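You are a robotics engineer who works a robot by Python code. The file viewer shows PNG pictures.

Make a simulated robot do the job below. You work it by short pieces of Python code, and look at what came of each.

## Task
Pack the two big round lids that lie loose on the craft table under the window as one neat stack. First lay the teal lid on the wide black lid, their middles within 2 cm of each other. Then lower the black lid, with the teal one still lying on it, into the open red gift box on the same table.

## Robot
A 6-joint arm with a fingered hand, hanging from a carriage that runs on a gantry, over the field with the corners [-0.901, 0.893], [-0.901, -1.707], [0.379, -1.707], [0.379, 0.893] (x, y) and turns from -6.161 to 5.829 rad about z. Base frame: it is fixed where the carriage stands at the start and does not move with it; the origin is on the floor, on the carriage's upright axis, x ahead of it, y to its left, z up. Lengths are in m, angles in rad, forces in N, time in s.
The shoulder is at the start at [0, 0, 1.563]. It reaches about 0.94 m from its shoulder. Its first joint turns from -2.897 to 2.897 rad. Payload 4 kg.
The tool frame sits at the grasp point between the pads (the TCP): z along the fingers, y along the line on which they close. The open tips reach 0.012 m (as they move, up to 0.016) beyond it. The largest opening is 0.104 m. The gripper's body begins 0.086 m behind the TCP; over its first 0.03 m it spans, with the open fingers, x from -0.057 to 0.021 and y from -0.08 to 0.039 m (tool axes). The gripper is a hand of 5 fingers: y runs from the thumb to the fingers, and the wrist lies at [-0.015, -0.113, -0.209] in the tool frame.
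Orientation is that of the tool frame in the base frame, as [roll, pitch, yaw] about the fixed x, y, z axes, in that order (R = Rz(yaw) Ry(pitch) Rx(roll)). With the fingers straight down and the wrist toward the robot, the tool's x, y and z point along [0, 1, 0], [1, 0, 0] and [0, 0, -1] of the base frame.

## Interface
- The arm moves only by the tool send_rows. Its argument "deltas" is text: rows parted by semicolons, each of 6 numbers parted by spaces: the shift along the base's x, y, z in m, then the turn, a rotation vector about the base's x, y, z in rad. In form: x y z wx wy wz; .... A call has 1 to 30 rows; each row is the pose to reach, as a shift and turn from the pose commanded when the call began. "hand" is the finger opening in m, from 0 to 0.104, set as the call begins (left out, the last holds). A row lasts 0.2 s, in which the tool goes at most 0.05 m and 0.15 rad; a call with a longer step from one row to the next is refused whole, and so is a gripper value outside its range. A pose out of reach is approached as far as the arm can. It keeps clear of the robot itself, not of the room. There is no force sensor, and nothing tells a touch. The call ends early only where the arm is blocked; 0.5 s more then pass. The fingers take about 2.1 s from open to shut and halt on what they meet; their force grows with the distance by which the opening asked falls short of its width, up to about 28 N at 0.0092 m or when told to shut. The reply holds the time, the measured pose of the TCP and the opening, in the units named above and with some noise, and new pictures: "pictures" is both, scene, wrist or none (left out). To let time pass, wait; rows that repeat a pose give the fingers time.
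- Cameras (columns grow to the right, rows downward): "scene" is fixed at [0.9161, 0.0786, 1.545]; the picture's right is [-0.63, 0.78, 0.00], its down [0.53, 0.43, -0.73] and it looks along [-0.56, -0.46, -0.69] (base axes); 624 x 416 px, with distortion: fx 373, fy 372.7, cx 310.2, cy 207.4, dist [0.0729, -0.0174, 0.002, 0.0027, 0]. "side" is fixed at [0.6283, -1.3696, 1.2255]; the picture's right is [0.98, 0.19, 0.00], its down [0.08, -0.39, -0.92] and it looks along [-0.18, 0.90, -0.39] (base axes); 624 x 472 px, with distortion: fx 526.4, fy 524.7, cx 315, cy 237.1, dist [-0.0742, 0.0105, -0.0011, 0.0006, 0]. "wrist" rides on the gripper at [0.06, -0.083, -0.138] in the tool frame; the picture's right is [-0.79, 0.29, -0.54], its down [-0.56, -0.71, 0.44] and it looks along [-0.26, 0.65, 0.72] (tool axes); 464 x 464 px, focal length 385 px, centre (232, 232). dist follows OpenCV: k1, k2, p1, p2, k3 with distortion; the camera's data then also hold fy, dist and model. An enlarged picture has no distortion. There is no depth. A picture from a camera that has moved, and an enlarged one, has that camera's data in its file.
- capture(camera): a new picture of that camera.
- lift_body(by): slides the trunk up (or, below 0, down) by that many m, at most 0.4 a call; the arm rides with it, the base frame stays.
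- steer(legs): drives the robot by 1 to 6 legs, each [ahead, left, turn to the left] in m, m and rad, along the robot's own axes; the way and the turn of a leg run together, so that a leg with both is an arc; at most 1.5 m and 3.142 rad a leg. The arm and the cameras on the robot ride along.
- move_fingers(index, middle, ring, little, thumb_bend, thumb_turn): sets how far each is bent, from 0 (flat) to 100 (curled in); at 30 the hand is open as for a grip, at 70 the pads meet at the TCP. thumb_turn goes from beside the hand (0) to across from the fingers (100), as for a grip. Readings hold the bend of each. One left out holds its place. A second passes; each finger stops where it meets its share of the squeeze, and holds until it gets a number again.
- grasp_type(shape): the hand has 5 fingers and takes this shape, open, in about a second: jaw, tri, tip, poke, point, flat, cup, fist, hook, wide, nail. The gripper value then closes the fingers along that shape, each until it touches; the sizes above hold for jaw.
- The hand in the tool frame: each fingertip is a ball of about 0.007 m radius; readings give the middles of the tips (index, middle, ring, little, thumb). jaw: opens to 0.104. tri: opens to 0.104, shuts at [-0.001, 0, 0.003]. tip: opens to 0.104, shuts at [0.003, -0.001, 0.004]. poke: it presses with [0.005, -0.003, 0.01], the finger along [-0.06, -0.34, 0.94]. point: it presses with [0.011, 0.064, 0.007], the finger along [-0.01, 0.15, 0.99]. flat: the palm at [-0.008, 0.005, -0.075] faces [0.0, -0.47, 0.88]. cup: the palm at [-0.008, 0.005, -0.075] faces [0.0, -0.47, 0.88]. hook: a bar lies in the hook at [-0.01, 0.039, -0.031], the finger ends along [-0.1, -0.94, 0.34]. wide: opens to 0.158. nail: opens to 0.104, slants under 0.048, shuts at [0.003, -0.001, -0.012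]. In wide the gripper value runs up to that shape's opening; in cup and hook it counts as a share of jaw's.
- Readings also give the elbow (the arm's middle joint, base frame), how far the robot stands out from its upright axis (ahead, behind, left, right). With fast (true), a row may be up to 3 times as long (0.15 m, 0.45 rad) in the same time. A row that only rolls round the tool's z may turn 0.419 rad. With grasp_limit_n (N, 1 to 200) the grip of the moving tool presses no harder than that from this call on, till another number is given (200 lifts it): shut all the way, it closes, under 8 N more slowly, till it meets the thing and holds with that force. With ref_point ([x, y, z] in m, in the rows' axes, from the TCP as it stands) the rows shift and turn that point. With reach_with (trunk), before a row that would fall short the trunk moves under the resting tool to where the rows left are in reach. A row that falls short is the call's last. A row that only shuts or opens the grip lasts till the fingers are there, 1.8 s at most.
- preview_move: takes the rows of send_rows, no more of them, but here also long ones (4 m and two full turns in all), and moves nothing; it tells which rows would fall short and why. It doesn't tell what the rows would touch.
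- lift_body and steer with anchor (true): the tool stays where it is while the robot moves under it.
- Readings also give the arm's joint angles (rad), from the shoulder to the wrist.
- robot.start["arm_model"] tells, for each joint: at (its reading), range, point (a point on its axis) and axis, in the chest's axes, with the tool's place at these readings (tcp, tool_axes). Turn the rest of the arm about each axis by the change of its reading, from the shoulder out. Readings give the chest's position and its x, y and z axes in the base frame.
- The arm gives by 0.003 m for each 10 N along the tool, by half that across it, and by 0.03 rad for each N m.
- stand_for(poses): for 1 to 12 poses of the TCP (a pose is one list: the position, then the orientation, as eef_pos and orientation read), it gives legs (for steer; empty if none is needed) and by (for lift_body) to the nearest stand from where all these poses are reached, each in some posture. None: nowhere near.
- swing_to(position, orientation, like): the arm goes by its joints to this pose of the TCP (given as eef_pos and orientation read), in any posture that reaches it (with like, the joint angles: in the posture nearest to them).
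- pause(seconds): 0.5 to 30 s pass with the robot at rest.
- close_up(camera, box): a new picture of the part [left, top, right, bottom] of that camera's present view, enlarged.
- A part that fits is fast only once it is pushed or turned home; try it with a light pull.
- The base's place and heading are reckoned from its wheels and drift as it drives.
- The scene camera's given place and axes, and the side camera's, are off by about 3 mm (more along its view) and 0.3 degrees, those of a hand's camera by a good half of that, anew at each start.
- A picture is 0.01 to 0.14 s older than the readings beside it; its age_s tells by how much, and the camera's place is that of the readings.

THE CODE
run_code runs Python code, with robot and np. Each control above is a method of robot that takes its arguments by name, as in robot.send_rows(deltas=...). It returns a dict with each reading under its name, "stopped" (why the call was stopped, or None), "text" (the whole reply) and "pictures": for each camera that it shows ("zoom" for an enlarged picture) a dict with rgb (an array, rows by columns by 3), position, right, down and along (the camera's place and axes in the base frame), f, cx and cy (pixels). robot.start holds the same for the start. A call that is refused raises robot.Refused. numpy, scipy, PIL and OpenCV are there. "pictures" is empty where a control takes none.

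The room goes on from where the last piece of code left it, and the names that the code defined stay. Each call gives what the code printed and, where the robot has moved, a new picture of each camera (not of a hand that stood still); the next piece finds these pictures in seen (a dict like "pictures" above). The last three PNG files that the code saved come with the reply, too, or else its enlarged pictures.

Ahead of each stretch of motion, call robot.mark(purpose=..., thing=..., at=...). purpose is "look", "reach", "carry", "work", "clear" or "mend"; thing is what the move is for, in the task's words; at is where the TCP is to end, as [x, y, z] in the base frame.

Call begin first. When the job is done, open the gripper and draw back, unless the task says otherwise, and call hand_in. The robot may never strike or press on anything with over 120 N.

Request:
begin()

```text
The code runs in /workdir/runs/start0.
time: 0.0
eef_pos: [-0.0225, -0.535, 1.0553]
orientation: [-3.141, -0.001, 1.571]
grip_width: 0.1037
shape: jaw
bend: [30.0, 30.0, 30.0, 30.0, 30.0, 98.0]
fingertips: [[0.0106, 0.0582, 0.0032], [-0.0097, 0.0592, 0.0043], [-0.0317, 0.0595, -0.0003], [-0.0548, 0.0554, -0.0179], [0.0001, -0.0585, 0.0016]]
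joint angles: [1.951, 0.988, 0.0, 0.236, -1.459, -0.974, -0.597]
elbow: [-0.1252, -0.3116, 1.3874]
trunk travel left (down, up): [-0.593, 0.005]
robot x, y, heading: [0.0003, 0.0044, -0.003]
stands out: [0.299, 0.26, 0.096, 0.603]
chest position: [0.0, 0.0, 1.5624]
chest axes: [[1.0, 0.0, 0.0], [0.0, 1.0, 0.0], [0.0, 0.0, 1.0]]
at 0 s; pictures: scene, wrist, side
```

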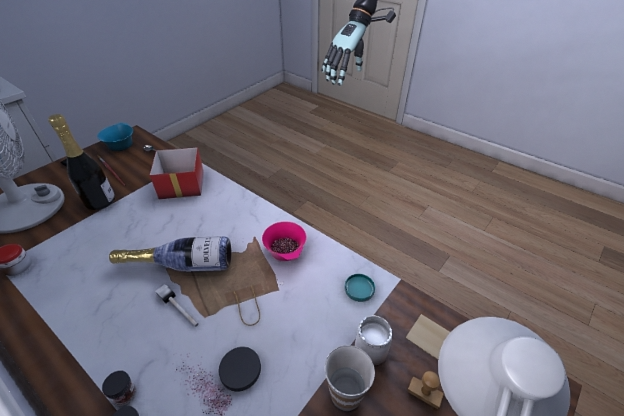

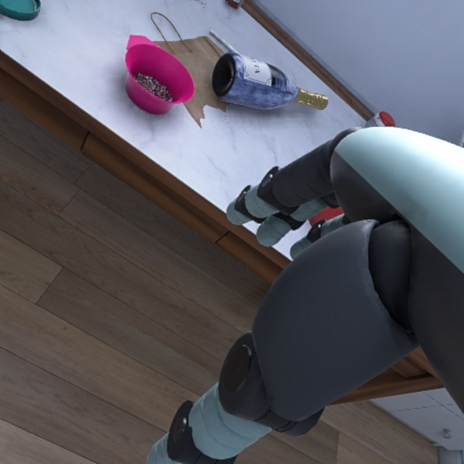

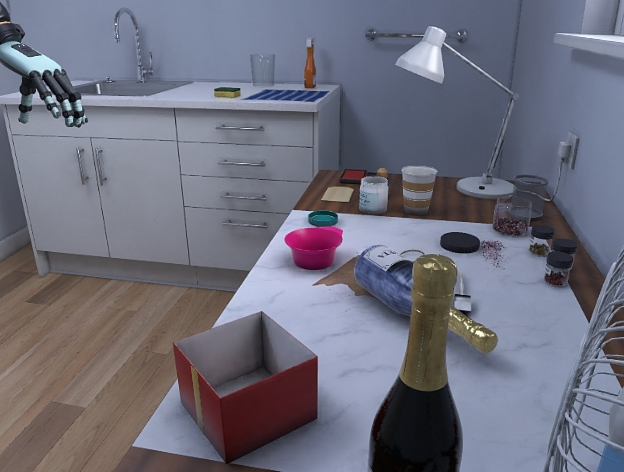

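```python
import numpy as np, cv2
from PIL import Image
print(robot.start.keys())
print(robot.start['arm_model'])
for k,p in robot.start['pictures'].items():
    print(k,{a:b for a,b in p.items() if a!='rgb'})
Z={}
def zoom(name,cam,box):
    r=robot.close_up(camera=cam,box=box)
    p=r['pictures']['zoom']
    Z[name]=p
    Image.fromarray(p['rgb']).save(name+'.png')
    print(name,p['rgb'].shape,{a:b for a,b in p.items() if a!='rgb'})
    return p
zoom('s_teal','scene',[325,260,400,315])
zoom('s_black','scene',[200,335,280,400])
zoom('s_box','scene',[135,135,220,210])
```

```text
dict_keys(['stopped', 'text', 'time', 'eef_pos', 'orientation', 'grip_width', 'shape', 'bend', 'fingertips', 'joint angles', 'elbow', 'trunk travel left (down, up)', 'robot x, y, heading', 'stands out', 'chest position', 'chest axes', 'pictures', 'arm_model'])
{'at': [1.95093, 0.98786, 0.0, 0.23527, -1.45997, -0.97372, -0.59743], 'range': [[-2.86234, 2.86234], [-1.15192, 2.16421], [0.0, 0.0], [0.03491, 2.56563], [-1.46608, 1.46608], [-2.00713, 2.00713], [-3.00197, 3.00197]], 'point': [[0.0, 0.0, 0.1028], [0.0, 0.0, 0.0], [-0.0349, -0.0874, -0.0621], [-0.1241, -0.3106, -0.1756], [-0.2051, -0.5135, -0.2946], [-0.136, -0.5498, -0.2976], [-0.0939, -0.5498, -0.3535]], 'axis': [[0.0, 0.0, -1.0], [-0.9286, 0.371, 0.0], [0.0, 0.0, 0.0], [-0.9286, 0.371, 0.0], [0.1264, 0.3163, -0.9402], [-0.4494, -0.8267, -0.3385], [0.6017, -0.0001, -0.7987]], 'slides': [False, False, False, False, False, False, False], 'tcp': [-0.0226, -0.5349, -0.5068], 'tool_axes': [[0.0001, 1.0, 0.0], [1.0, -0.0001, -0.0001], [-0.0001, 0.0, -1.0]]}
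scene {'position': array([0.9161, 0.0786, 1.545 ]), 'right': array([-0.6313,  0.7755,  0.    ]), 'down': array([ 0.5319,  0.433 , -0.7277]), 'along': array([-0.5644, -0.4594, -0.6859]), 'f': 373.0, 'cx': 310.2, 'cy': 207.4, 'fy': 372.7, 'dist': array([ 0.0729, -0.0174,  0.002 ,  0.0027,  0.    ]), 'model': 'radial', 'age_s': 0.124}
wrist {'position': array([-0.1052, -0.4749,  1.194 ]), 'right': array([ 0.2876, -0.7895,  0.5423]), 'down': array([-0.7069, -0.557 , -0.4359]), 'along': array([ 0.6462, -0.258 , -0.7182]), 'f': 385.0, 'cx': 232.0, 'cy': 232.0, 'age_s': 0.027}
side {'position': array([ 0.6283, -1.3696,  1.2255]), 'right': array([0.981 , 0.1938, 0.    ]), 'down': array([ 0.0764, -0.3865, -0.9191]), 'along': array([-0.1781,  0.9017, -0.394 ]), 'f': 526.4, 'cx': 315.0, 'cy': 237.1, 'fy': 524.7, 'dist': array([-0.0742,  0.0105, -0.0011,  0.0006,  0.    ]), 'model': 'radial', 'age_s': 0.073}
s_teal (414, 624, 3) {'position': array([0.9161, 0.0786, 1.545 ]), 'right': array([-0.6313,  0.7755,  0.    ]), 'down': array([ 0.5319,  0.433 , -0.7277]), 'along': array([-0.5644, -0.4594, -0.6859]), 'f': 2822.2, 'cx': -80.5, 'cy': -394.9, 'age_s': 0.124}
s_black (414, 624, 3) {'position': array([0.9161, 0.0786, 1.545 ]), 'right': array([-0.6313,  0.7755,  0.    ]), 'down': array([ 0.5319,  0.433 , -0.7277]), 'along': array([-0.5644, -0.4594, -0.6859]), 'f': 2447.8, 'cx': 767.5, 'cy': -825.8, 'age_s': 0.124}
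s_box (414, 624, 3) {'position': array([0.9161, 0.0786, 1.545 ]), 'right': array([-0.6313,  0.7755,  0.    ]), 'down': array([ 0.5319,  0.433 , -0.7277]), 'along': array([-0.5644, -0.4594, -0.6859]), 'f': 2065.2, 'cx': 1040.5, 'cy': 399.8, 'age_s': 0.124}
at 0 s; pictures: s_teal.png, s_black.png, s_box.png
```

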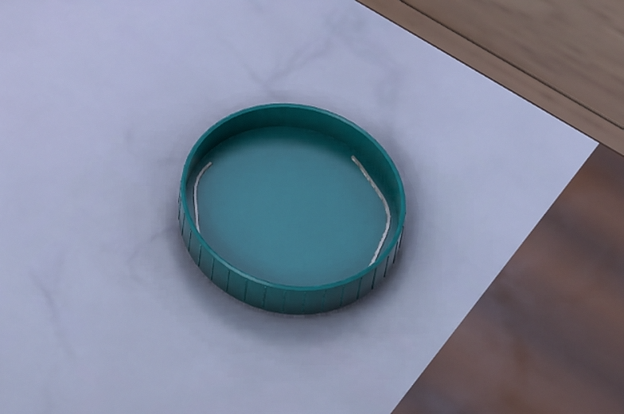

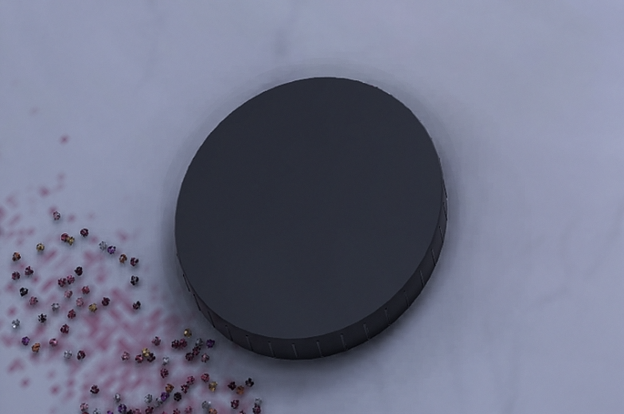

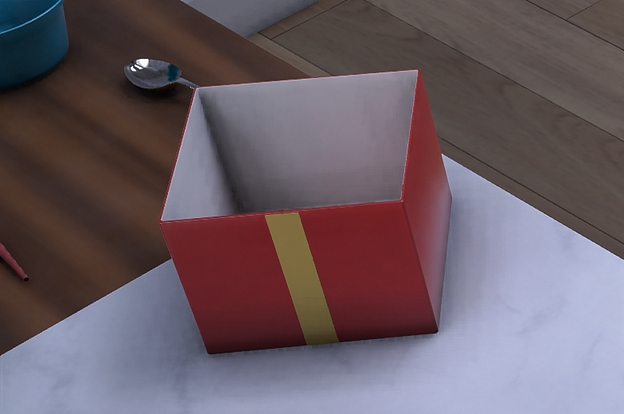

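```python
zoom('d_teal','side',[285,190,365,250])
zoom('d_black','side',[420,212,500,272])
zoom('d_box','side',[145,295,355,470])
```

```text
d_teal (471, 624, 3) {'position': array([ 0.6283, -1.3696,  1.2255]), 'right': array([0.981 , 0.1938, 0.    ]), 'down': array([ 0.0764, -0.3865, -0.9191]), 'along': array([-0.1781,  0.9017, -0.394 ]), 'f': 4103.6, 'cx': 234.1, 'cy': 369.4, 'age_s': 0.073}
d_black (471, 624, 3) {'position': array([ 0.6283, -1.3696,  1.2255]), 'right': array([0.981 , 0.1938, 0.    ]), 'down': array([ 0.0764, -0.3865, -0.9191]), 'along': array([-0.1781,  0.9017, -0.394 ]), 'f': 4035.3, 'cx': -807.0, 'cy': 196.6, 'age_s': 0.073}
d_box (471, 624, 3) {'position': array([ 0.6283, -1.3696,  1.2255]), 'right': array([0.981 , 0.1938, 0.    ]), 'down': array([ 0.0764, -0.3865, -0.9191]), 'along': array([-0.1781,  0.9017, -0.394 ]), 'f': 1367.9, 'cx': 485.5, 'cy': -151.4, 'age_s': 0.073}
at 0 s; pictures: d_teal.png, d_black.png, d_box.png
```

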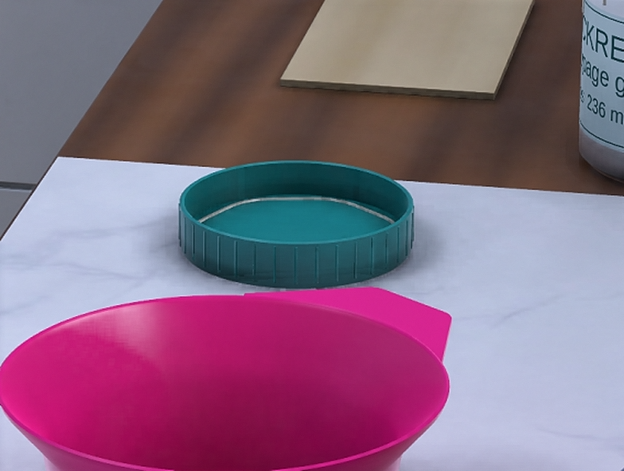

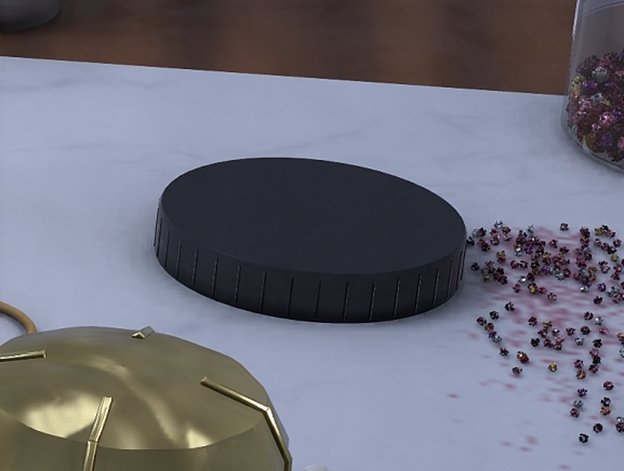

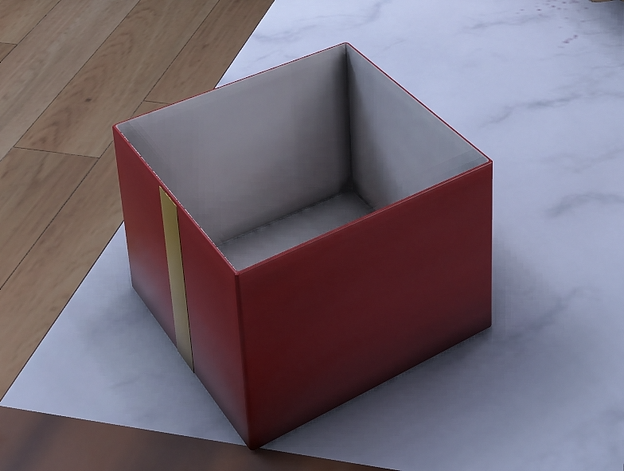

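```python
from scipy.optimize import least_squares
from scipy.spatial.transform import Rotation as Rot
np.set_printoptions(precision=4,suppress=True)
def ray(p,uv):
    u,v=uv
    if 'dist' in p:
        K=np.array([[p['f'],0,p['cx']],[0,p.get('fy',p['f']),p['cy']],[0,0,1.]])
        x,y=cv2.undistortPoints(np.array([[[u,v]]],float),K,p['dist'])[0,0]
    else:
        x,y=(u-p['cx'])/p['f'],(v-p['cy'])/p['f']
    d=p['right']*x+p['down']*y+p['along']
    return np.array(p['position']),d/np.linalg.norm(d)
def proj(p,X):
    X=np.atleast_2d(X)-p['position']
    c=np.stack([X@p['right'],X@p['down'],X@p['along']],1)
    if 'dist' in p:
        K=np.array([[p['f'],0,p['cx']],[0,p.get('fy',p['f']),p['cy']],[0,0,1.]])
        return cv2.projectPoints(c,np.zeros(3),np.zeros(3),K,p['dist'])[0][:,0]
    return np.stack([p['cx']+p['f']*c[:,0]/c[:,2],p['cy']+p['f']*c[:,1]/c[:,2]],1)
def tri(*obs):
    A=np.zeros((3,3));b=np.zeros(3);rs=[]
    for p,uv in obs:
        o,d=ray(p,uv);M=np.eye(3)-np.outer(d,d);A+=M;b+=M@o;rs.append((o,M))
    X=np.linalg.solve(A,b)
    return X,[round(float(np.linalg.norm(M@(X-o))),4) for o,M in rs]
def onz(p,uv,z):
    o,d=ray(p,uv);return o+d*(z-o[2])/d[2]
s,d=Z['s_box'],Z['d_box']
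BC={}
for n,a,b in [('A',(197,88),(237,273)),('B',(418,70),(114,125)),('C',(403,200),(346,42)),('D',(161,222),(492,161)),('Db',(208,353),(491,326)),('Bb',(452,200),(133,286))]:
    X,e=tri((s,a),(d,b));BC[n]=X;print(n,X,e)
print('paper corner',tri((Z['s_teal'],(599,143)),(Z['d_teal'],(58,156))))
for a,b in ['AB','BC','CD','DA']:
    v=BC[b]-BC[a];print(a,b,np.linalg.norm(v),np.degrees(np.arctan2(v[1],v[0])))
def fitc(obs,x0):
    def f(q):
        r=[]
        for p,pts in obs:
            for uv in pts:
                X=onz(p,uv,q[2]);r.append(np.hypot(*(X[:2]-q[:2]))-q[3])
        return r
    o=least_squares(f,x0);return o.x,np.abs(o.fun).max()
print('teal',fitc([(Z['s_teal'],[(180,190),(280,103),(406,207),(306,291),(222,123),(365,133),(222,266),(380,260)]),(Z['d_teal'],[(180,203),(296,160),(414,203),(296,244),(230,168),(365,170),(225,235),(370,235)])],[.37,-.05,.77,.04]))
print('black',fitc([(Z['s_black'],[(176,228),(328,77),(444,190),(288,338),(230,113),(410,110),(205,305),(390,295)]),(Z['d_black'],[(160,200),(280,157),(466,232),(345,273),(215,251),(400,181)])],[.7,-.15,.77,.045]))
```

```text
A [ 0.4423 -0.9491  0.8422] [0.0015, 0.0015]
B [ 0.3477 -0.8625  0.8429] [0.0021, 0.0021]
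C [ 0.4345 -0.7668  0.8431] [0.0012, 0.0012]
D [ 0.5303 -0.8538  0.8426] [0.0009, 0.0009]
Db [ 0.5305 -0.855   0.7459] [0.0011, 0.0011]
Bb [ 0.3466 -0.8619  0.7446] [0.0021, 0.0021]
paper corner (array([ 0.3189, -0.1058,  0.7459]), [0.001, 0.001])
A B 0.12824273417496804 137.50843019787268
B C 0.12922746443097258 47.79132584490167
C D 0.12940599393724558 -42.23137050626711
D A 0.12981510749846287 -132.72330104575184
teal (array([ 0.413 , -0.1704,  0.7613,  0.037 ]), np.float64(0.0017039810052691118))
black (array([ 0.739 , -0.2558,  0.7605,  0.0425]), np.float64(0.0019815679617691956))
at 0 s; pictures: none, as the robot has not moved
```

```python
zoom('s_hand','scene',[290,0,420,100])
zoom('d_hand','side',[0,15,130,140])
zoom('s_area','scene',[190,230,600,416])
```

```text
s_hand (414, 624, 3) {'position': array([0.9161, 0.0786, 1.545 ]), 'right': array([-0.6313,  0.7755,  0.    ]), 'down': array([ 0.5319,  0.433 , -0.7277]), 'along': array([-0.5644, -0.4594, -0.6859]), 'f': 1578.5, 'cx': 125.3, 'cy': 863.7, 'age_s': 0.124}
d_hand (471, 624, 3) {'position': array([ 0.6283, -1.3696,  1.2255]), 'right': array([0.981 , 0.1938, 0.    ]), 'down': array([ 0.0764, -0.3865, -0.9191]), 'along': array([-0.1781,  0.9017, -0.394 ]), 'f': 1863.5, 'cx': 1174.1, 'cy': 819.8, 'age_s': 0.073}
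s_area (414, 624, 3) {'position': array([0.9161, 0.0786, 1.545 ]), 'right': array([-0.6313,  0.7755,  0.    ]), 'down': array([ 0.5319,  0.433 , -0.7277]), 'along': array([-0.5644, -0.4594, -0.6859]), 'f': 585.1, 'cx': 187.5, 'cy': 91.9, 'age_s': 0.124}
at 0 s; pictures: s_hand.png, d_hand.png, s_area.png
```

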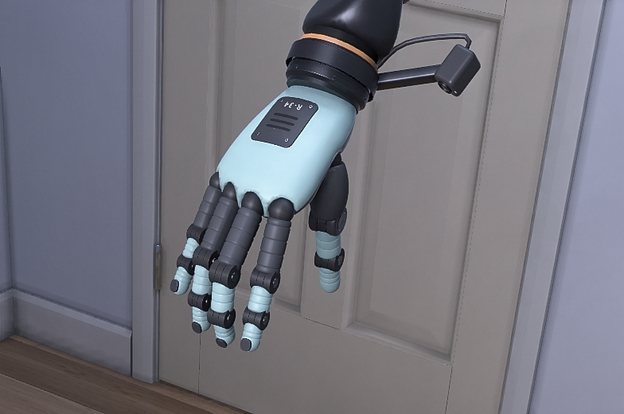

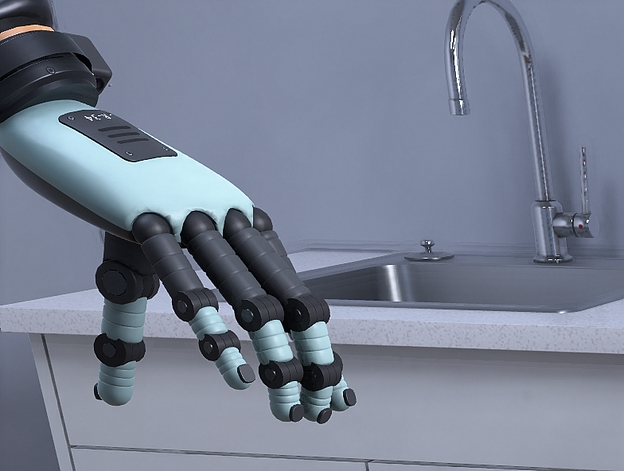

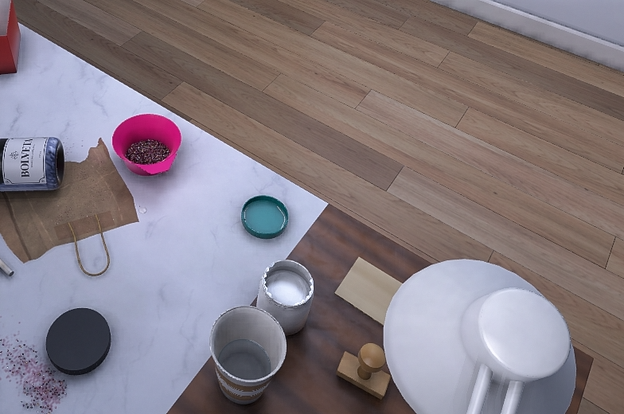

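```python
st=robot.start
def Rof(r): return Rot.from_euler('xyz',r['orientation']).as_matrix()
R0=Rof(st);P0=np.array(st['eef_pos'])
s,d=Z['s_hand'],Z['d_hand']
pts={'l_mcp':((216,182),(150,230)),'r_mcp':((228,193),(197,230)),'m_mcp':((250,203),(236,226)),'i_mcp':((281,210),(258,224)),
'l_pip':((195,233),(195,303)),'r_pip':((205,255),(260,313)),'m_pip':((225,274),(307,313)),
'l_dip':((185,264),(219,345)),'r_dip':((200,301),(281,372)),'m_dip':((221,318),(322,375)),
'l_tip':((180,284),(238,375)),'r_tip':((201,323),(286,408)),'m_tip':((225,338),(316,408)),'i_tip':((250,341),(342,398)),
't_mcp':((328,222),(127,280)),'t_ip':((328,261),(120,350)),'t_tip':((330,283),(115,391))}
HJ={}
for k,(a,b) in pts.items():
    X,e=tri((s,a),(d,b));HJ[k]=R0.T@(X-P0);print(k,HJ[k],e)
print(st['fingertips'])
S,D=st['pictures']['scene'],st['pictures']['side']
for n,a,b in [('bowl rim',(284,238),(313,237)),('jar top',(375,330),(374,180)),('cup top',(350,369),(419,171)),('lamp shade',(505,375),(420,70)),('lamp top',(533,365),(436,32)),('bottle top',(57,118),(434,262)),('lying bottle tip',(111,257),(490,342)),('smalljar',(117,384),(542,230))]:
    print(n,*tri((S,a),(D,b)))
Image.fromarray(S['rgb']).resize((1248,832),Image.LANCZOS).save('S.png')
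Image.fromarray(D['rgb']).resize((1248,944),Image.LANCZOS).save('D.png')
```

```text
l_mcp [-0.0523  0.0195 -0.0806] [0.002, 0.002]
r_mcp [-0.0343  0.0297 -0.0795] [0.0014, 0.0014]
m_mcp [-0.0124  0.0341 -0.0792] [0.0015, 0.0015]
i_mcp [ 0.0102  0.0293 -0.0782] [0.0012, 0.0012]
l_pip [-0.0556  0.0378 -0.0493] [0.0017, 0.0017]
r_pip [-0.0343  0.0542 -0.0432] [0.0007, 0.0007]
m_pip [-0.0106  0.0623 -0.0395] [0.0014, 0.0014]
l_dip [-0.0567  0.0471 -0.0304] [0.0022, 0.0022]
r_dip [-0.0331  0.0595 -0.0142] [0.0024, 0.0024]
m_dip [-0.0105  0.0648 -0.0095] [0.002, 0.002]
l_tip [-0.0562  0.0532 -0.0173] [0.0015, 0.0015]
r_tip [-0.0327  0.0581  0.0027] [0.0021, 0.0021]
m_tip [-0.0106  0.0585  0.0071] [0.0024, 0.0024]
i_tip [0.0106 0.0582 0.0048] [0.001, 0.001]
t_mcp [ 0.0032 -0.0435 -0.0488] [0.0034, 0.0034]
t_ip [-0.0002 -0.0536 -0.0155] [0.0027, 0.0027]
t_tip [-0.0013 -0.061   0.0045] [0.0021, 0.0021]
[[0.0106, 0.0582, 0.0032], [-0.0097, 0.0592, 0.0043], [-0.0317, 0.0595, -0.0003], [-0.0548, 0.0554, -0.0179], [0.0001, -0.0585, 0.0016]]
bowl rim [ 0.4357 -0.4004  0.8   ] [0.0036, 0.0036]
jar top [ 0.5263 -0.0659  0.8281] [0.0012, 0.0012]
cup top [ 0.6372 -0.0553  0.8562] [0.0001, 0.0001]
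lamp shade [0.6199 0.1332 1.0871] [0.0014, 0.0014]
lamp top [0.6558 0.1382 1.1848] [0.0003, 0.0003]
bottle top [ 0.6494 -0.9758  1.0394] [0.0006, 0.0006]
lying bottle tip [ 0.7559 -0.7041  0.7908] [0.0024, 0.0024]
smalljar [ 0.8982 -0.3667  0.8404] [0.0173, 0.0173]
at 0 s; pictures: S.png, D.png
```

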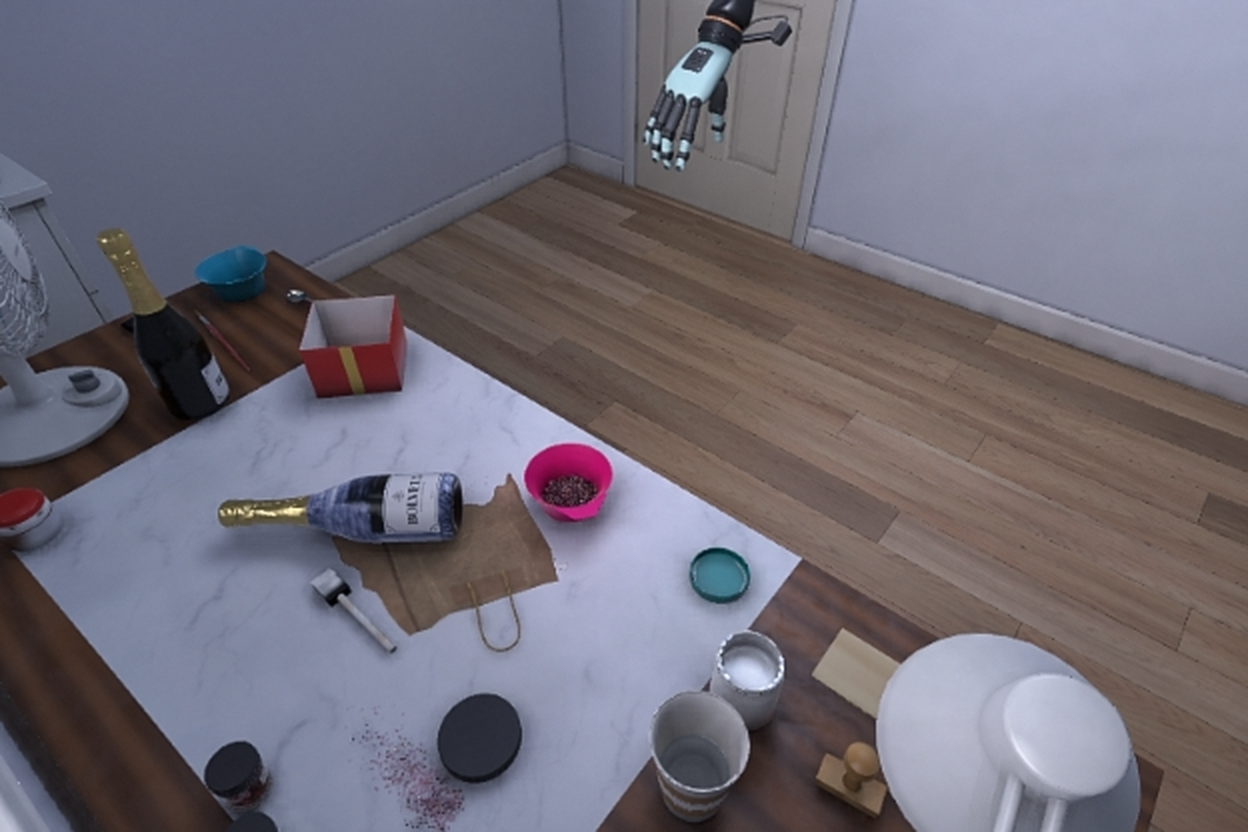

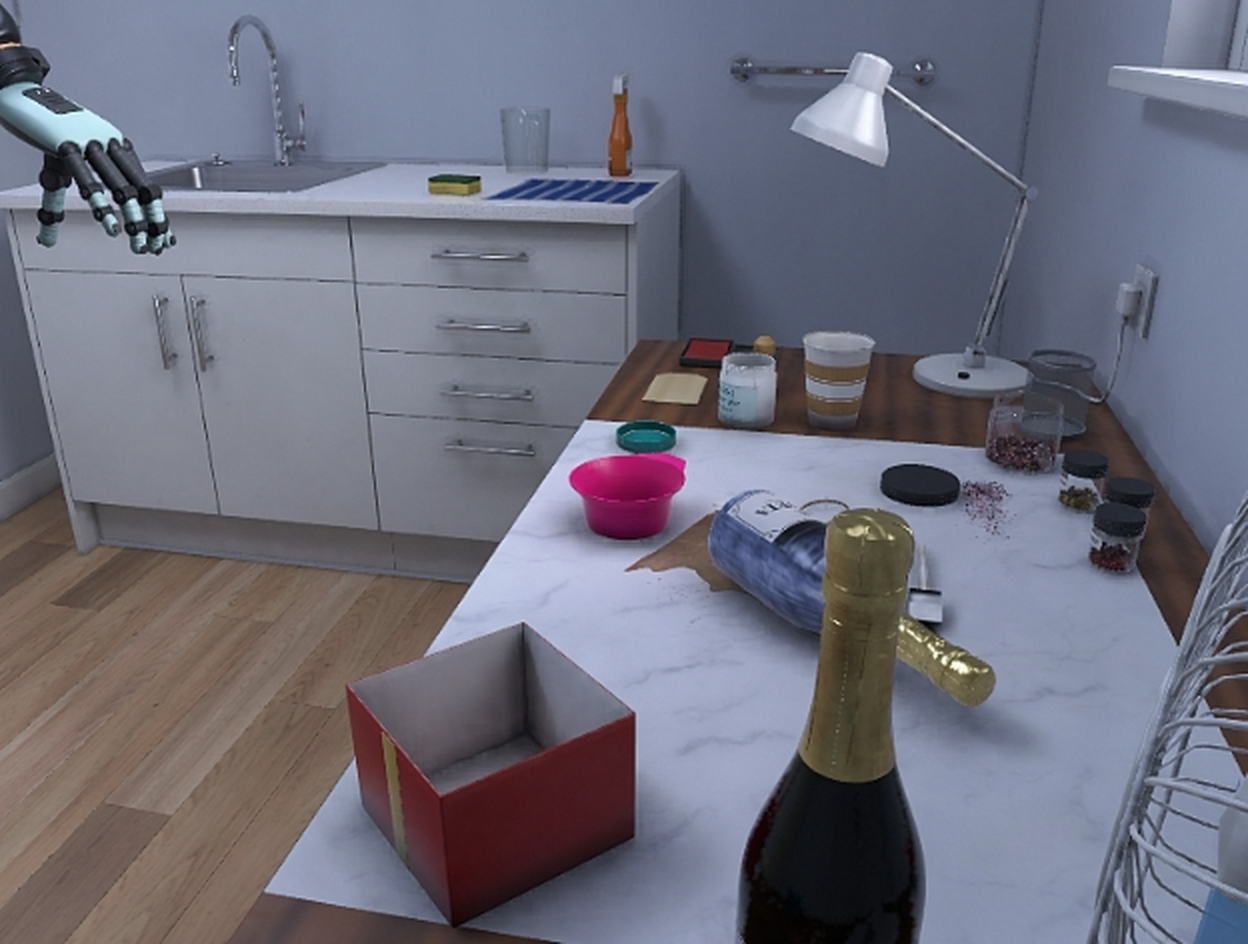

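```python
am=st['arm_model']
q0=np.array(am['at']);rng=np.array(am['range']);PT=np.array(am['point']);AX=np.array(am['axis'])
T0=np.array(am['tcp']);TA=np.array(am['tool_axes']).T
idx=[0,1,3,4,5,6]
def fk(q,full=False):
    R=np.eye(3);t=np.zeros(3);js=[]
    for i in idx:
        a=AX[i]/np.linalg.norm(AX[i]);Ri=Rot.from_rotvec(a*(q[i]-q0[i])).as_matrix()
        js.append(R@PT[i]+t)
        t=R@(PT[i]-Ri@PT[i])+t;R=R@Ri
    if full: return R@T0+t,R@TA,js
    return R@T0+t,R@TA
def ik(p,R,qi):
    def f(x):
        q=q0.copy();q[idx]=x;P,Rr=fk(q)
        return np.r_[P-p,0.3*Rot.from_matrix(Rr@R.T).as_rotvec()]
    lo,hi=rng[idx,0],rng[idx,1]
    o=least_squares(f,np.clip(qi[idx],lo+1e-4,hi-1e-4),bounds=(lo,hi))
    q=q0.copy();q[idx]=o.x
    return q,np.linalg.norm(o.fun)
def Rdown(yawdeg=0,tilt=0):
    # yawdeg: heading of tool y (thumb->fingers) from base x; tilt>0: thumb lower
    Rb=np.array([[0,1,0],[1,0,0],[0,0,-1.]]).T
    return Rot.from_euler('z',yawdeg,degrees=True).as_matrix()@Rot.from_euler('y',-tilt,degrees=True).as_matrix()@Rb
teal=np.array([0.413,-0.170,0.762]);black=np.array([0.739,-0.256,0.762]);box=np.array([0.4387,-0.858,0.765])
qn=np.array([0.3,0.8,0,1.0,0,0,0])
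for h in [1.5624,1.45,1.35,1.25,1.15,1.05]:
    print('h',h)
    for n,p in [('teal',teal),('teal+',teal+[0,0,.12]),('black',black),('black+',black+[0,0,.2])]:
        q,e=ik(p-[0,0,h],Rdown(-15),qn);print('  ',n,q,round(e,4))
e=lambda R:list(Rot.from_matrix(R).as_euler('xyz'))
print(robot.stand_for(poses=[list(teal)+e(Rdown(0)),list(black)+e(Rdown(0)),list(box)+e(Rdown(3)),list(box+[0,0,.14])+e(Rdown(3))])['text'])
print(robot.stand_for(poses=[list(teal)+e(Rdown(-15)),list(black)+e(Rdown(-15))])['text'])
```

```text
h 1.5624
   teal [ 0.514   0.1839  0.      0.7235 -0.1566 -0.2739 -0.1602] 0.0
   teal+ [ 0.528  -0.0291  0.      1.4206 -0.2183 -0.751  -0.0641] 0.0
   black [ 0.3575  0.7214  0.      0.2147 -0.0205 -0.1858 -0.0682] 0.1849
   black+ [ 0.3679  0.9233  0.      0.2146 -0.0502 -0.4201 -0.0588] 0.0674
h 1.45
   teal [ 0.5266 -0.0228  0.      1.3892 -0.2123 -0.7264 -0.071 ] 0.0
   teal+ [ 0.5691 -0.0558  0.      1.8022 -0.4046 -1.0901  0.1147] 0.0
   black [ 0.3629  0.8254  0.      0.2147 -0.0351 -0.2998 -0.0645] 0.1144
   black+ [ 0.3749  1.0703  0.      0.2139 -0.0758 -0.6114 -0.0442] 0.02
h 1.35
   teal [ 0.5569 -0.0605  0.      1.7441 -0.3482 -1.0322  0.064 ] 0.0
   teal+ [ 0.7092  0.1516  0.      1.9908 -1.4661 -1.3064  1.0973] 0.0014
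   black [ 0.3687  0.9384  0.      0.2145 -0.0527 -0.4393 -0.0576] 0.0614
   black+ [ 0.3826  1.0573  0.      0.5463 -0.1264 -0.9578  0.007 ] 0.0
h 1.25
   teal [ 0.6845  0.0641  0.      1.9753 -1.0896 -1.2886  0.7281] 0.0
   teal+ [ 0.3878  0.1471  0.      2.2464  0.3989 -1.7667 -0.4927] 0.0
   black [ 0.3749  1.0703  0.      0.2139 -0.0758 -0.6114 -0.0442] 0.02
   black+ [ 0.3951  1.0968  0.      0.7743 -0.2354 -1.2208  0.115 ] 0.0
h 1.15
   teal [ 0.3678  0.1183  0.      2.2141  0.4942 -1.7054 -0.5751] 0.0
   teal+ [ 0.4205  0.3239  0.      2.352   0.2106 -2.0071 -0.3149] 0.0161
   black [ 0.3826  1.0573  0.      0.5463 -0.1264 -0.9578  0.007 ] 0.0
   black+ [ 0.4203  1.2526  0.      0.767  -0.466  -1.3579  0.33  ] 0.0
h 1.05
   teal [ 0.4236  0.3074  0.      2.3369  0.2276 -2.0071 -0.3357] 0.0033
   teal+ [ 0.4102  0.4334  0.      2.3938  0.1595 -2.0071 -0.2481] 0.0785
   black [ 0.3951  1.0968  0.      0.7743 -0.2354 -1.2208  0.115 ] 0.0
   black+ [ 0.4347  1.4944  0.      0.5654 -0.61   -1.3891  0.4637] 0.0
legs: None
by: None
legs: [[0.15, -0.15, 0.0]]
by: -0.3
at 0 s; pictures: scene, wrist, side
```

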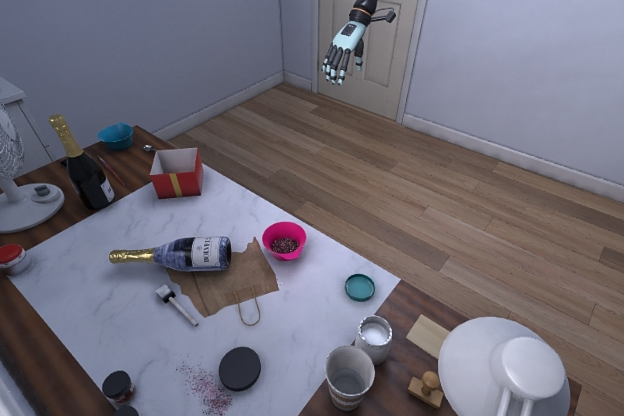

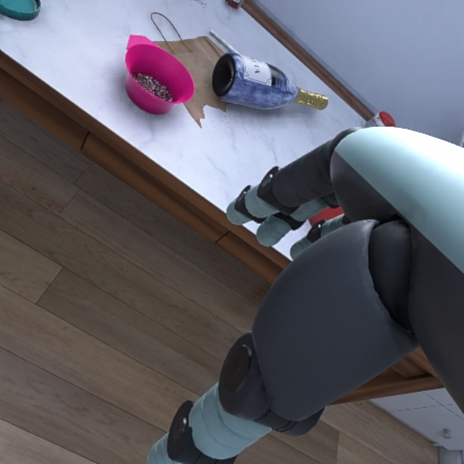

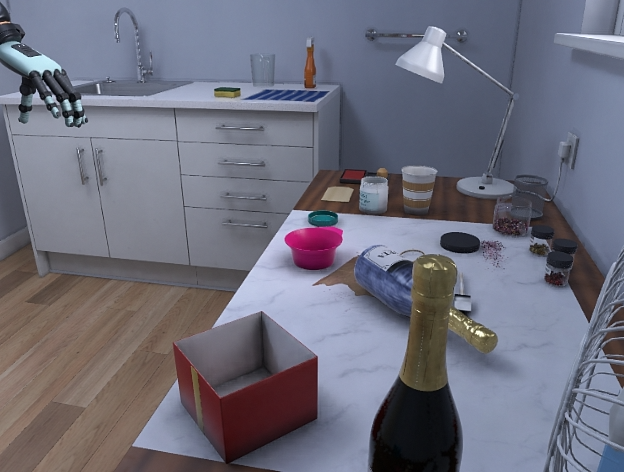

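```python
for h in [1.5624,1.5,1.46]:
  for b in [(0.30,-0.40),(0.33,-0.42)]:
    print('h',h,b)
    B=np.array([b[0],b[1],h])
    for n,p,y in [('black',black,15),('black+',black+[0,0,.125],10),('box+',box+[0,0,.12],-87.3),('box',box,-87.3)]:
        q,er=ik(p-B,Rdown(y),qn);print('  ',n,q,round(er,4))
def overlay(p,curves,name,scale=2):
    im=cv2.resize(p['rgb'],None,fx=scale,fy=scale,interpolation=cv2.INTER_CUBIC)
    for c,col in curves:
        uv=(proj(p,c)+0.5)*scale-0.5
        for u,v in uv: cv2.circle(im,(int(round(u)),int(round(v))),1,col,-1)
    if name: Image.fromarray(im).save(name)
    return im
def circ(c,r,z,n=72):
    a=np.linspace(0,2*np.pi,n,endpoint=False);return np.c_[c[0]+r*np.cos(a),c[1]+r*np.sin(a),np.full(n,z)]
def fitz(p,pts,z):
    X=np.array([onz(p,uv,z)[:2] for uv in pts])
    o=least_squares(lambda q:np.hypot(*(X-q[:2]).T)-q[2],[*X.mean(0),.04]);return o.x
print(fitz(Z['s_teal'],[(180,190),(280,103),(406,207),(306,291),(222,123),(365,133),(222,266),(380,260)],0.7615))
print(fitz(Z['d_teal'],[(180,203),(296,160),(414,203),(296,244),(230,168),(365,170),(225,235),(370,235)],0.7615))
print(fitz(Z['s_black'],[(176,228),(328,77),(444,190),(288,338),(230,113),(410,110),(205,305),(390,295)],0.7615))
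print(fitz(Z['d_black'],[(160,200),(280,157),(466,232),(345,273),(215,251),(400,181)],0.7615))
ims=[overlay(Z[k],[(circ(c,r,0.7613),(255,255,0)),(circ(c,r,0.7455),(255,0,0))],None,1) for k,c,r in [('s_teal',teal,.037),('s_black',black,.043),('d_teal',teal,.037),('d_black',black,.043)]]
Image.fromarray(np.vstack([np.hstack(ims[:2]),np.hstack(ims[2:])])).save('ov.png')
```

```text
h 1.5624 (0.3, -0.4)
   black [-0.2968  0.2228  0.      0.6682  0.0217 -0.2455  0.0227] 0.0
   black+ [-0.3539 -0.0073  0.      1.4132  0.1491 -0.7625  0.0406] 0.0
   box+ [ 1.1814  0.0479  0.      1.3424  0.2806 -0.7532  0.0827] 0.0
   box [ 1.1984  0.2969  0.      0.5591  0.1989 -0.2316  0.217 ] 0.0
h 1.5624 (0.33, -0.42)
   black [-0.3975  0.1401  0.      0.7873  0.0849 -0.2853  0.0847] 0.0
   black+ [-0.4651 -0.0608  0.      1.4702  0.2424 -0.7694  0.0642] 0.0
   box+ [ 1.2544 -0.0317  0.      1.433   0.2229 -0.7607  0.062 ] 0.0
   box [ 1.2689  0.1725  0.      0.7527  0.159  -0.2918  0.159 ] 0.0
h 1.5 (0.3, -0.4)
   black [-0.2975  0.0644  0.      1.1227  0.0251 -0.5416  0.0157] 0.0
   black+ [-0.3651 -0.0367  0.      1.6407  0.1994 -0.9577 -0.0109] 0.0
   box+ [ 1.163   0.0188  0.      1.5734  0.3711 -0.9451 -0.0129] 0.0
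   box [ 1.1913  0.1168  0.      1.065   0.2325 -0.5507  0.1458] 0.0
h 1.5 (0.33, -0.42)
   black [-0.4006  0.0026  0.      1.1948  0.0981 -0.5542  0.0595] 0.0
   black+ [-0.4841 -0.0872  0.      1.6937  0.325  -0.9591 -0.0189] 0.0
   box+ [ 1.2377 -0.0601  0.      1.6595  0.2972 -0.9525 -0.0139] 0.0
   box [ 1.2631  0.0316  0.      1.1706  0.1847 -0.5652  0.1102] 0.0
h 1.46 (0.3, -0.4)
   black [-0.2983  0.0125  0.      1.3185  0.0284 -0.6854  0.0112] 0.0
   black+ [-0.3785 -0.0367  0.      1.7645  0.2606 -1.078  -0.067 ] 0.0
   box+ [ 1.1427  0.0223  0.      1.6957  0.4748 -1.0593 -0.1117] 0.0
   box [ 1.1849  0.0639  0.      1.2661  0.2634 -0.6949  0.1034] 0.0
h 1.46 (0.33, -0.42)
   black [-0.4036 -0.0462  0.      1.3828  0.1108 -0.6928  0.0427] 0.0
   black+ [-0.5065 -0.0833  0.      1.8154  0.4251 -1.0752 -0.1103] 0.0
   box+ [ 1.2182 -0.0581  0.      1.7825  0.3864 -1.0698 -0.096 ] 0.0
   box [ 1.2575 -0.0166  0.      1.3596  0.2091 -0.7036  0.078 ] 0.0
[ 0.4145 -0.1705  0.0369]
[ 0.4117 -0.171   0.037 ]
[ 0.74   -0.2555  0.0425]
[ 0.7375 -0.2577  0.0422]
at 0 s; pictures: ov.png
```

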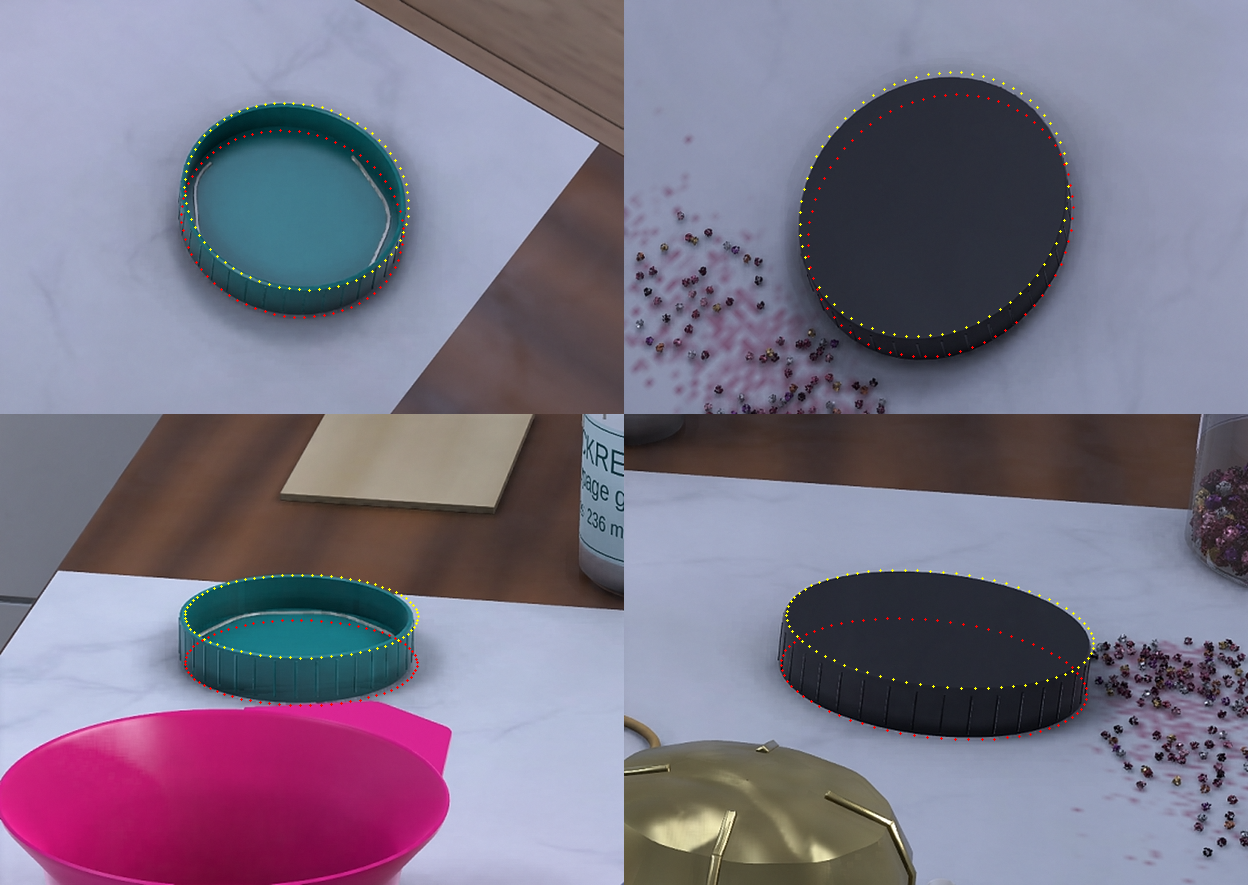

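```python
def topdown(p,c,half,z,n=600):
    g=np.linspace(-half,half,n)
    # picture: up = +x, left = +y
    XX,YY=np.meshgrid(c[0]-g,c[1]-g,indexing='ij')
    uv=proj(p,np.c_[XX.ravel(),YY.ravel(),np.full(n*n,z)]).reshape(n,n,2).astype(np.float32)
    return cv2.remap(p['rgb'],uv[...,0],uv[...,1],cv2.INTER_CUBIC)
a=zoom('tmp1','scene',[150,300,330,416]);b=zoom('tmp2','side',[400,180,600,300])
Image.fromarray(np.hstack([topdown(a,black,0.18,0.746),topdown(b,black,0.18,0.746)])).save('td.png')
```

```text
tmp1 (414, 624, 3) {'position': array([0.9161, 0.0786, 1.545 ]), 'right': array([-0.6313,  0.7755,  0.    ]), 'down': array([ 0.5319,  0.433 , -0.7277]), 'along': array([-0.5644, -0.4594, -0.6859]), 'f': 1309.4, 'cx': 554.9, 'cy': -306.7, 'age_s': 0.124}
tmp2 (471, 624, 3) {'position': array([ 0.6283, -1.3696,  1.2255]), 'right': array([0.981 , 0.1938, 0.    ]), 'down': array([ 0.0764, -0.3865, -0.9191]), 'along': array([-0.1781,  0.9017, -0.394 ]), 'f': 1592.3, 'cx': -257.6, 'cy': 225.9, 'age_s': 0.073}
at 0 s; pictures: tmp1.png, tmp2.png, td.png
```

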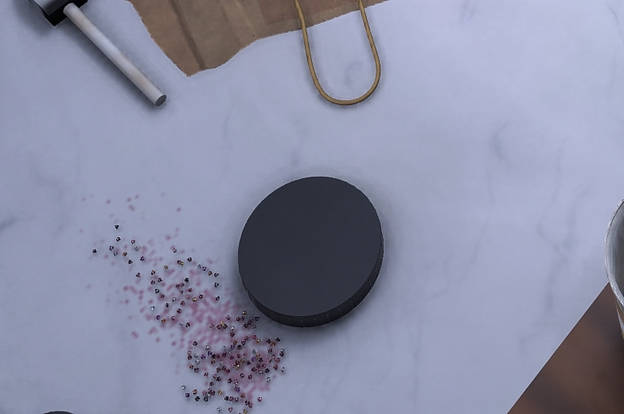

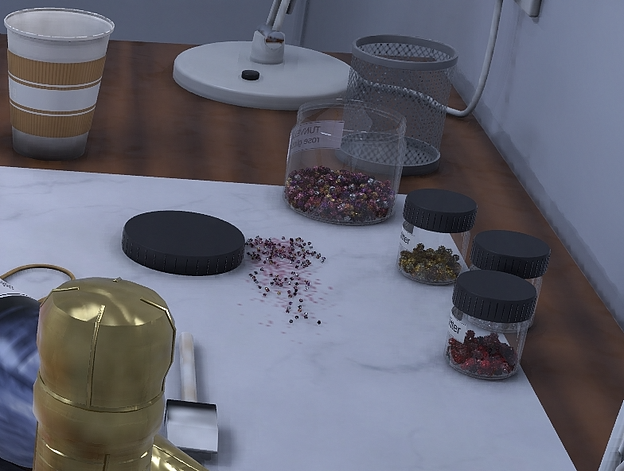

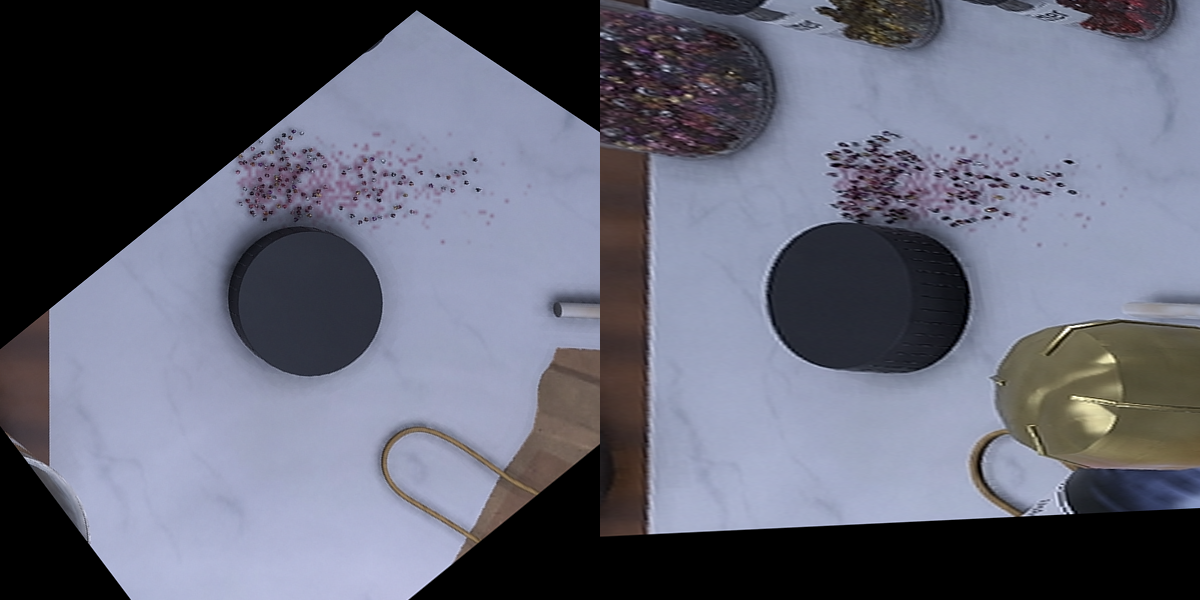

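```python
for h in [1.5624,1.5]:
  print('teal',h,[ (y,ik(teal+[0,0,dz]-[0,0,h],Rdown(y),qn)[0]) for y in (0,20) for dz in (0,.06)])
  for b in [(0.31,-0.40),(0.28,-0.45),(0.27,-0.52)]:
    print('h',h,b)
    B=np.array([b[0],b[1],h]);q=qn
    for n,p,y in [('black',black,60),('black+',black+[0,0,.125],55),('box+',box+[0,0,.12],2.7),('box',box,2.7)]:
        q,er=ik(p-B,Rdown(y),q);print('  ',n,q,round(er,4))
```

```text
teal 1.5624 [(0, array([ 0.6359,  0.273 ,  0.    ,  0.5724, -0.381 , -0.28  , -0.4223])), (0, array([ 0.6493,  0.1019,  0.    ,  1.0569, -0.447 , -0.5703, -0.2917])), (20, array([ 0.7233,  0.4794,  0.    ,  0.1995, -0.5662, -0.2751, -0.7982])), (20, array([ 0.756 ,  0.2458,  0.    ,  0.8379, -0.7204, -0.6179, -0.5386]))]
h 1.5624 (0.31, -0.4)
   black [-0.0012  0.4835  0.      0.2007 -0.553  -0.2674 -0.7781] 0.0123
   black+ [ 0.037   0.1373  0.      1.2243 -0.8056 -0.7944 -0.2513] 0.0
   box+ [ 1.6767  0.6449  0.      0.3378 -1.0184 -0.7972 -0.9019] 0.0
   box [ 1.6187  0.5907  0.      0.157  -0.7034 -0.569  -1.2065] 0.0624
h 1.5624 (0.28, -0.45)
   black [-0.1435  0.5214  0.      0.2058 -0.4703 -0.2386 -0.6666] 0.0296
   black+ [-0.1074  0.2355  0.      1.0954 -0.6679 -0.7501 -0.2469] 0.0
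   box+ [ 1.6329  0.409   0.      0.776  -1.1897 -0.8705 -0.619 ] 0.0
   box [ 1.5657  0.5453  0.      0.1599 -0.718  -0.5341 -1.1723] 0.0377
h 1.5624 (0.27, -0.52)
   black [-0.3152  0.5494  0.      0.2101 -0.3751 -0.2033 -0.5377] 0.044
   black+ [-0.2864  0.317   0.      0.981  -0.5119 -0.6977 -0.2209] 0.0
   box+ [ 1.6259  0.1928  0.      1.1097 -1.3216 -0.9049 -0.4407] 0.0
   box [ 1.5599  0.4746  0.      0.1595 -0.7509 -0.5084 -1.1849] 0.0055
teal 1.5 [(0, array([ 0.6499,  0.0979,  0.    ,  1.0704, -0.4501, -0.5791, -0.287 ])), (0, array([ 0.6692,  0.0314,  0.    ,  1.3547, -0.5488, -0.7732, -0.1597])), (20, array([ 0.757 ,  0.2409,  0.    ,  0.8542, -0.7264, -0.6267, -0.5297])), (20, array([ 0.7812,  0.1687,  0.    ,  1.1691, -0.8976, -0.8007, -0.3046]))]
h 1.5 (0.31, -0.4)
   black [ 0.0326  0.2526  0.      0.8383 -0.7077 -0.6157 -0.5219] 0.0
   black+ [ 0.0656  0.1311  0.      1.4448 -1.0315 -0.9278  0.0075] 0.0
   box+ [ 1.6981  0.5597  0.      0.7353 -1.376  -0.9222 -0.4598] 0.0
   box [ 1.6465  0.6702  0.      0.1261 -0.8081 -0.6478 -1.1336] 0.0254
h 1.5 (0.28, -0.45)
   black [-0.1064  0.3907  0.      0.6254 -0.5927 -0.5147 -0.5107] 0.0
   black+ [-0.0818  0.213   0.      1.3348 -0.8553 -0.9103 -0.0287] 0.0
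   box+ [ 1.6405  0.3984  0.      1.0117 -1.4661 -0.9271 -0.2722] 0.0051
   box [ 1.6014  0.5822  0.      0.2249 -0.8582 -0.6551 -1.0538] 0.0
h 1.5 (0.27, -0.52)
   black [-0.2805  0.5893  0.      0.259  -0.4551 -0.3179 -0.5039] 0.0
   black+ [-0.2653  0.2761  0.      1.2463 -0.656  -0.8873 -0.0489] 0.0
   box+ [ 1.5998  0.1729  0.      1.3153 -1.4661 -0.9313 -0.1917] 0.0247
   box [ 1.6042  0.2362  0.      0.8353 -1.0553 -0.8101 -0.7644] 0.0
at 0 s; pictures: none, as the robot has not moved
```

```python
def show(r):
    for k in ['stopped','time','eef_pos','orientation','grip_width','bend','fingertips','joint angles','robot x, y, heading','chest position']:
        print(k,r.get(k))
def bez(ctrl,t):
    c=[np.array(x,float) for x in ctrl]
    while len(c)>1: c=[a*(1-t)+b*t for a,b in zip(c[:-1],c[1:])]
    return c[0]
def ease(n,a=0.25):
    t=(np.arange(n)+0.5)/n
    v=np.minimum(1,np.minimum(t/a,(1-t)/a));return np.cumsum(v)/v.sum()
def path(ctrl,Ra,Rb,n,rot=(0,1),a=0.25):
    ts=np.linspace(0,1,400);P=np.array([bez(ctrl,t) for t in ts])
    L=np.r_[0,np.cumsum(np.linalg.norm(np.diff(P,axis=0),axis=1))];L/=max(L[-1],1e-9)
    rv=Rot.from_matrix(Rb@Ra.T).as_rotvec();out=[]
    for s_ in ease(n,a):
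        p=np.array([np.interp(s_,L,P[:,i]) for i in range(3)])
        w=np.clip((s_-rot[0])/(rot[1]-rot[0]),0,1)
        out.append((p,Rot.from_rotvec(rv*w).as_matrix()@Ra))
    return out
def rows(poses):
    return '; '.join(' '.join('%.5f'%v for v in np.r_[p-CP,Rot.from_matrix(R@CR.T).as_rotvec()]) for p,R in poses)
def steps(poses):
    ps=[(CP,CR)]+poses
    return max(np.linalg.norm(b[0]-a[0]) for a,b in zip(ps,ps[1:])),max(Rot.from_matrix(b[1]@a[1].T).magnitude() for a,b in zip(ps,ps[1:]))
def go(poses,**kw):
    global CP,CR,last
    r=robot.send_rows(deltas=rows(poses),**kw);last=r
    CP,CR=poses[-1][0].copy(),poses[-1][1].copy()
    show(r);print('err',np.array(r['eef_pos'])-CP,Rot.from_matrix(Rof(r)@CR.T).as_rotvec())
    return r
robot.mark(purpose='reach',thing='teal lid',at=[0.413,-0.170,0.762])
r=robot.grasp_type(shape='tri');show(r)
r=robot.lift_body(by=-0.05);show(r);last=r
CP=np.array(r['eef_pos']);CR=Rof(r)
Rt=Rdown(5,1.0)
pa=path([CP,[0.2,-0.36,0.99],[0.413,-0.17,0.93],[0.413,-0.170,0.80]],CR,Rt,19,rot=(0.1,0.9),a=0.2)
print(steps(pa));print(robot.preview_move(deltas=rows(pa))['text'])
zoom('s_hand2','scene',[290,10,420,110]);zoom('d_hand2','side',[0,40,130,165]);
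```

```text
stopped None
time 0.9
eef_pos [-0.0225, -0.535, 1.0553]
orientation [-3.141, -0.001, 1.571]
grip_width 0.1038
bend [30.0, 30.0, 92.0, 92.0, 30.0, 98.0]
fingertips [[0.0106, 0.0582, 0.0032], [-0.0097, 0.0592, 0.0043], [-0.0253, -0.007, -0.0499], [-0.0419, -0.0109, -0.0565], [0.0001, -0.0585, 0.0016]]
joint angles [1.951, 0.988, 0.0, 0.236, -1.461, -0.974, -0.597]
robot x, y, heading [0.0003, 0.0044, -0.003]
chest position [0.0, 0.0, 1.5624]
stopped None
time 2.1
eef_pos [-0.0228, -0.5358, 1.0062]
orientation [-3.141, -0.001, 1.571]
grip_width 0.1038
bend [30.0, 30.0, 95.0, 96.0, 30.0, 98.0]
fingertips [[0.0106, 0.0582, 0.0032], [-0.0097, 0.0592, 0.0043], [-0.0264, -0.0075, -0.0552], [-0.0415, -0.0088, -0.0621], [0.0, -0.0597, 0.0021]]
joint angles [1.951, 0.99, 0.0, 0.234, -1.461, -0.974, -0.595]
robot x, y, heading [0.0003, 0.0044, -0.003]
chest position [0.0, -0.0003, 1.5108]
(np.float64(0.04217806911939019), 0.007306534388737579)
would fall short: row 2, 3, 4, 5, 6, 7, 8, 9, 10, 11, 12, 13, 14, 15, 16, 17, 18, 19 (row 2: joint 4 at its end (1 is at the shoulder); short by 0.018 m and 0.0 rad; another posture of the arm reaches the last pose; with reach_with the robot looks for a place from which the rows are in reach)
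fingertips at the last pose, as now bent (base frame): [[0.47, -0.153, 0.798], [0.473, -0.174, 0.797], [0.408, -0.196, 0.854], [0.406, -0.212, 0.861], [0.354, -0.174, 0.796]]
s_hand2 (414, 624, 3) {'position': array([0.9161, 0.0786, 1.545 ]), 'right': array([-0.6313,  0.7755,  0.    ]), 'down': array([ 0.5319,  0.433 , -0.7277]), 'along': array([-0.5644, -0.4594, -0.6859]), 'f': 1574.7, 'cx': 125.7, 'cy': 821.3, 'age_s': 0.104}
d_hand2 (471, 624, 3) {'position': array([ 0.6283, -1.3696,  1.2255]), 'right': array([0.981 , 0.1938, 0.    ]), 'down': array([ 0.0764, -0.3865, -0.9191]), 'along': array([-0.1781,  0.9017, -0.394 ]), 'f': 1880.2, 'cx': 1184.6, 'cy': 731.9, 'age_s': 0.119}
at 2 s; pictures: scene, wrist, side, s_hand2.png, d_hand2.png
```

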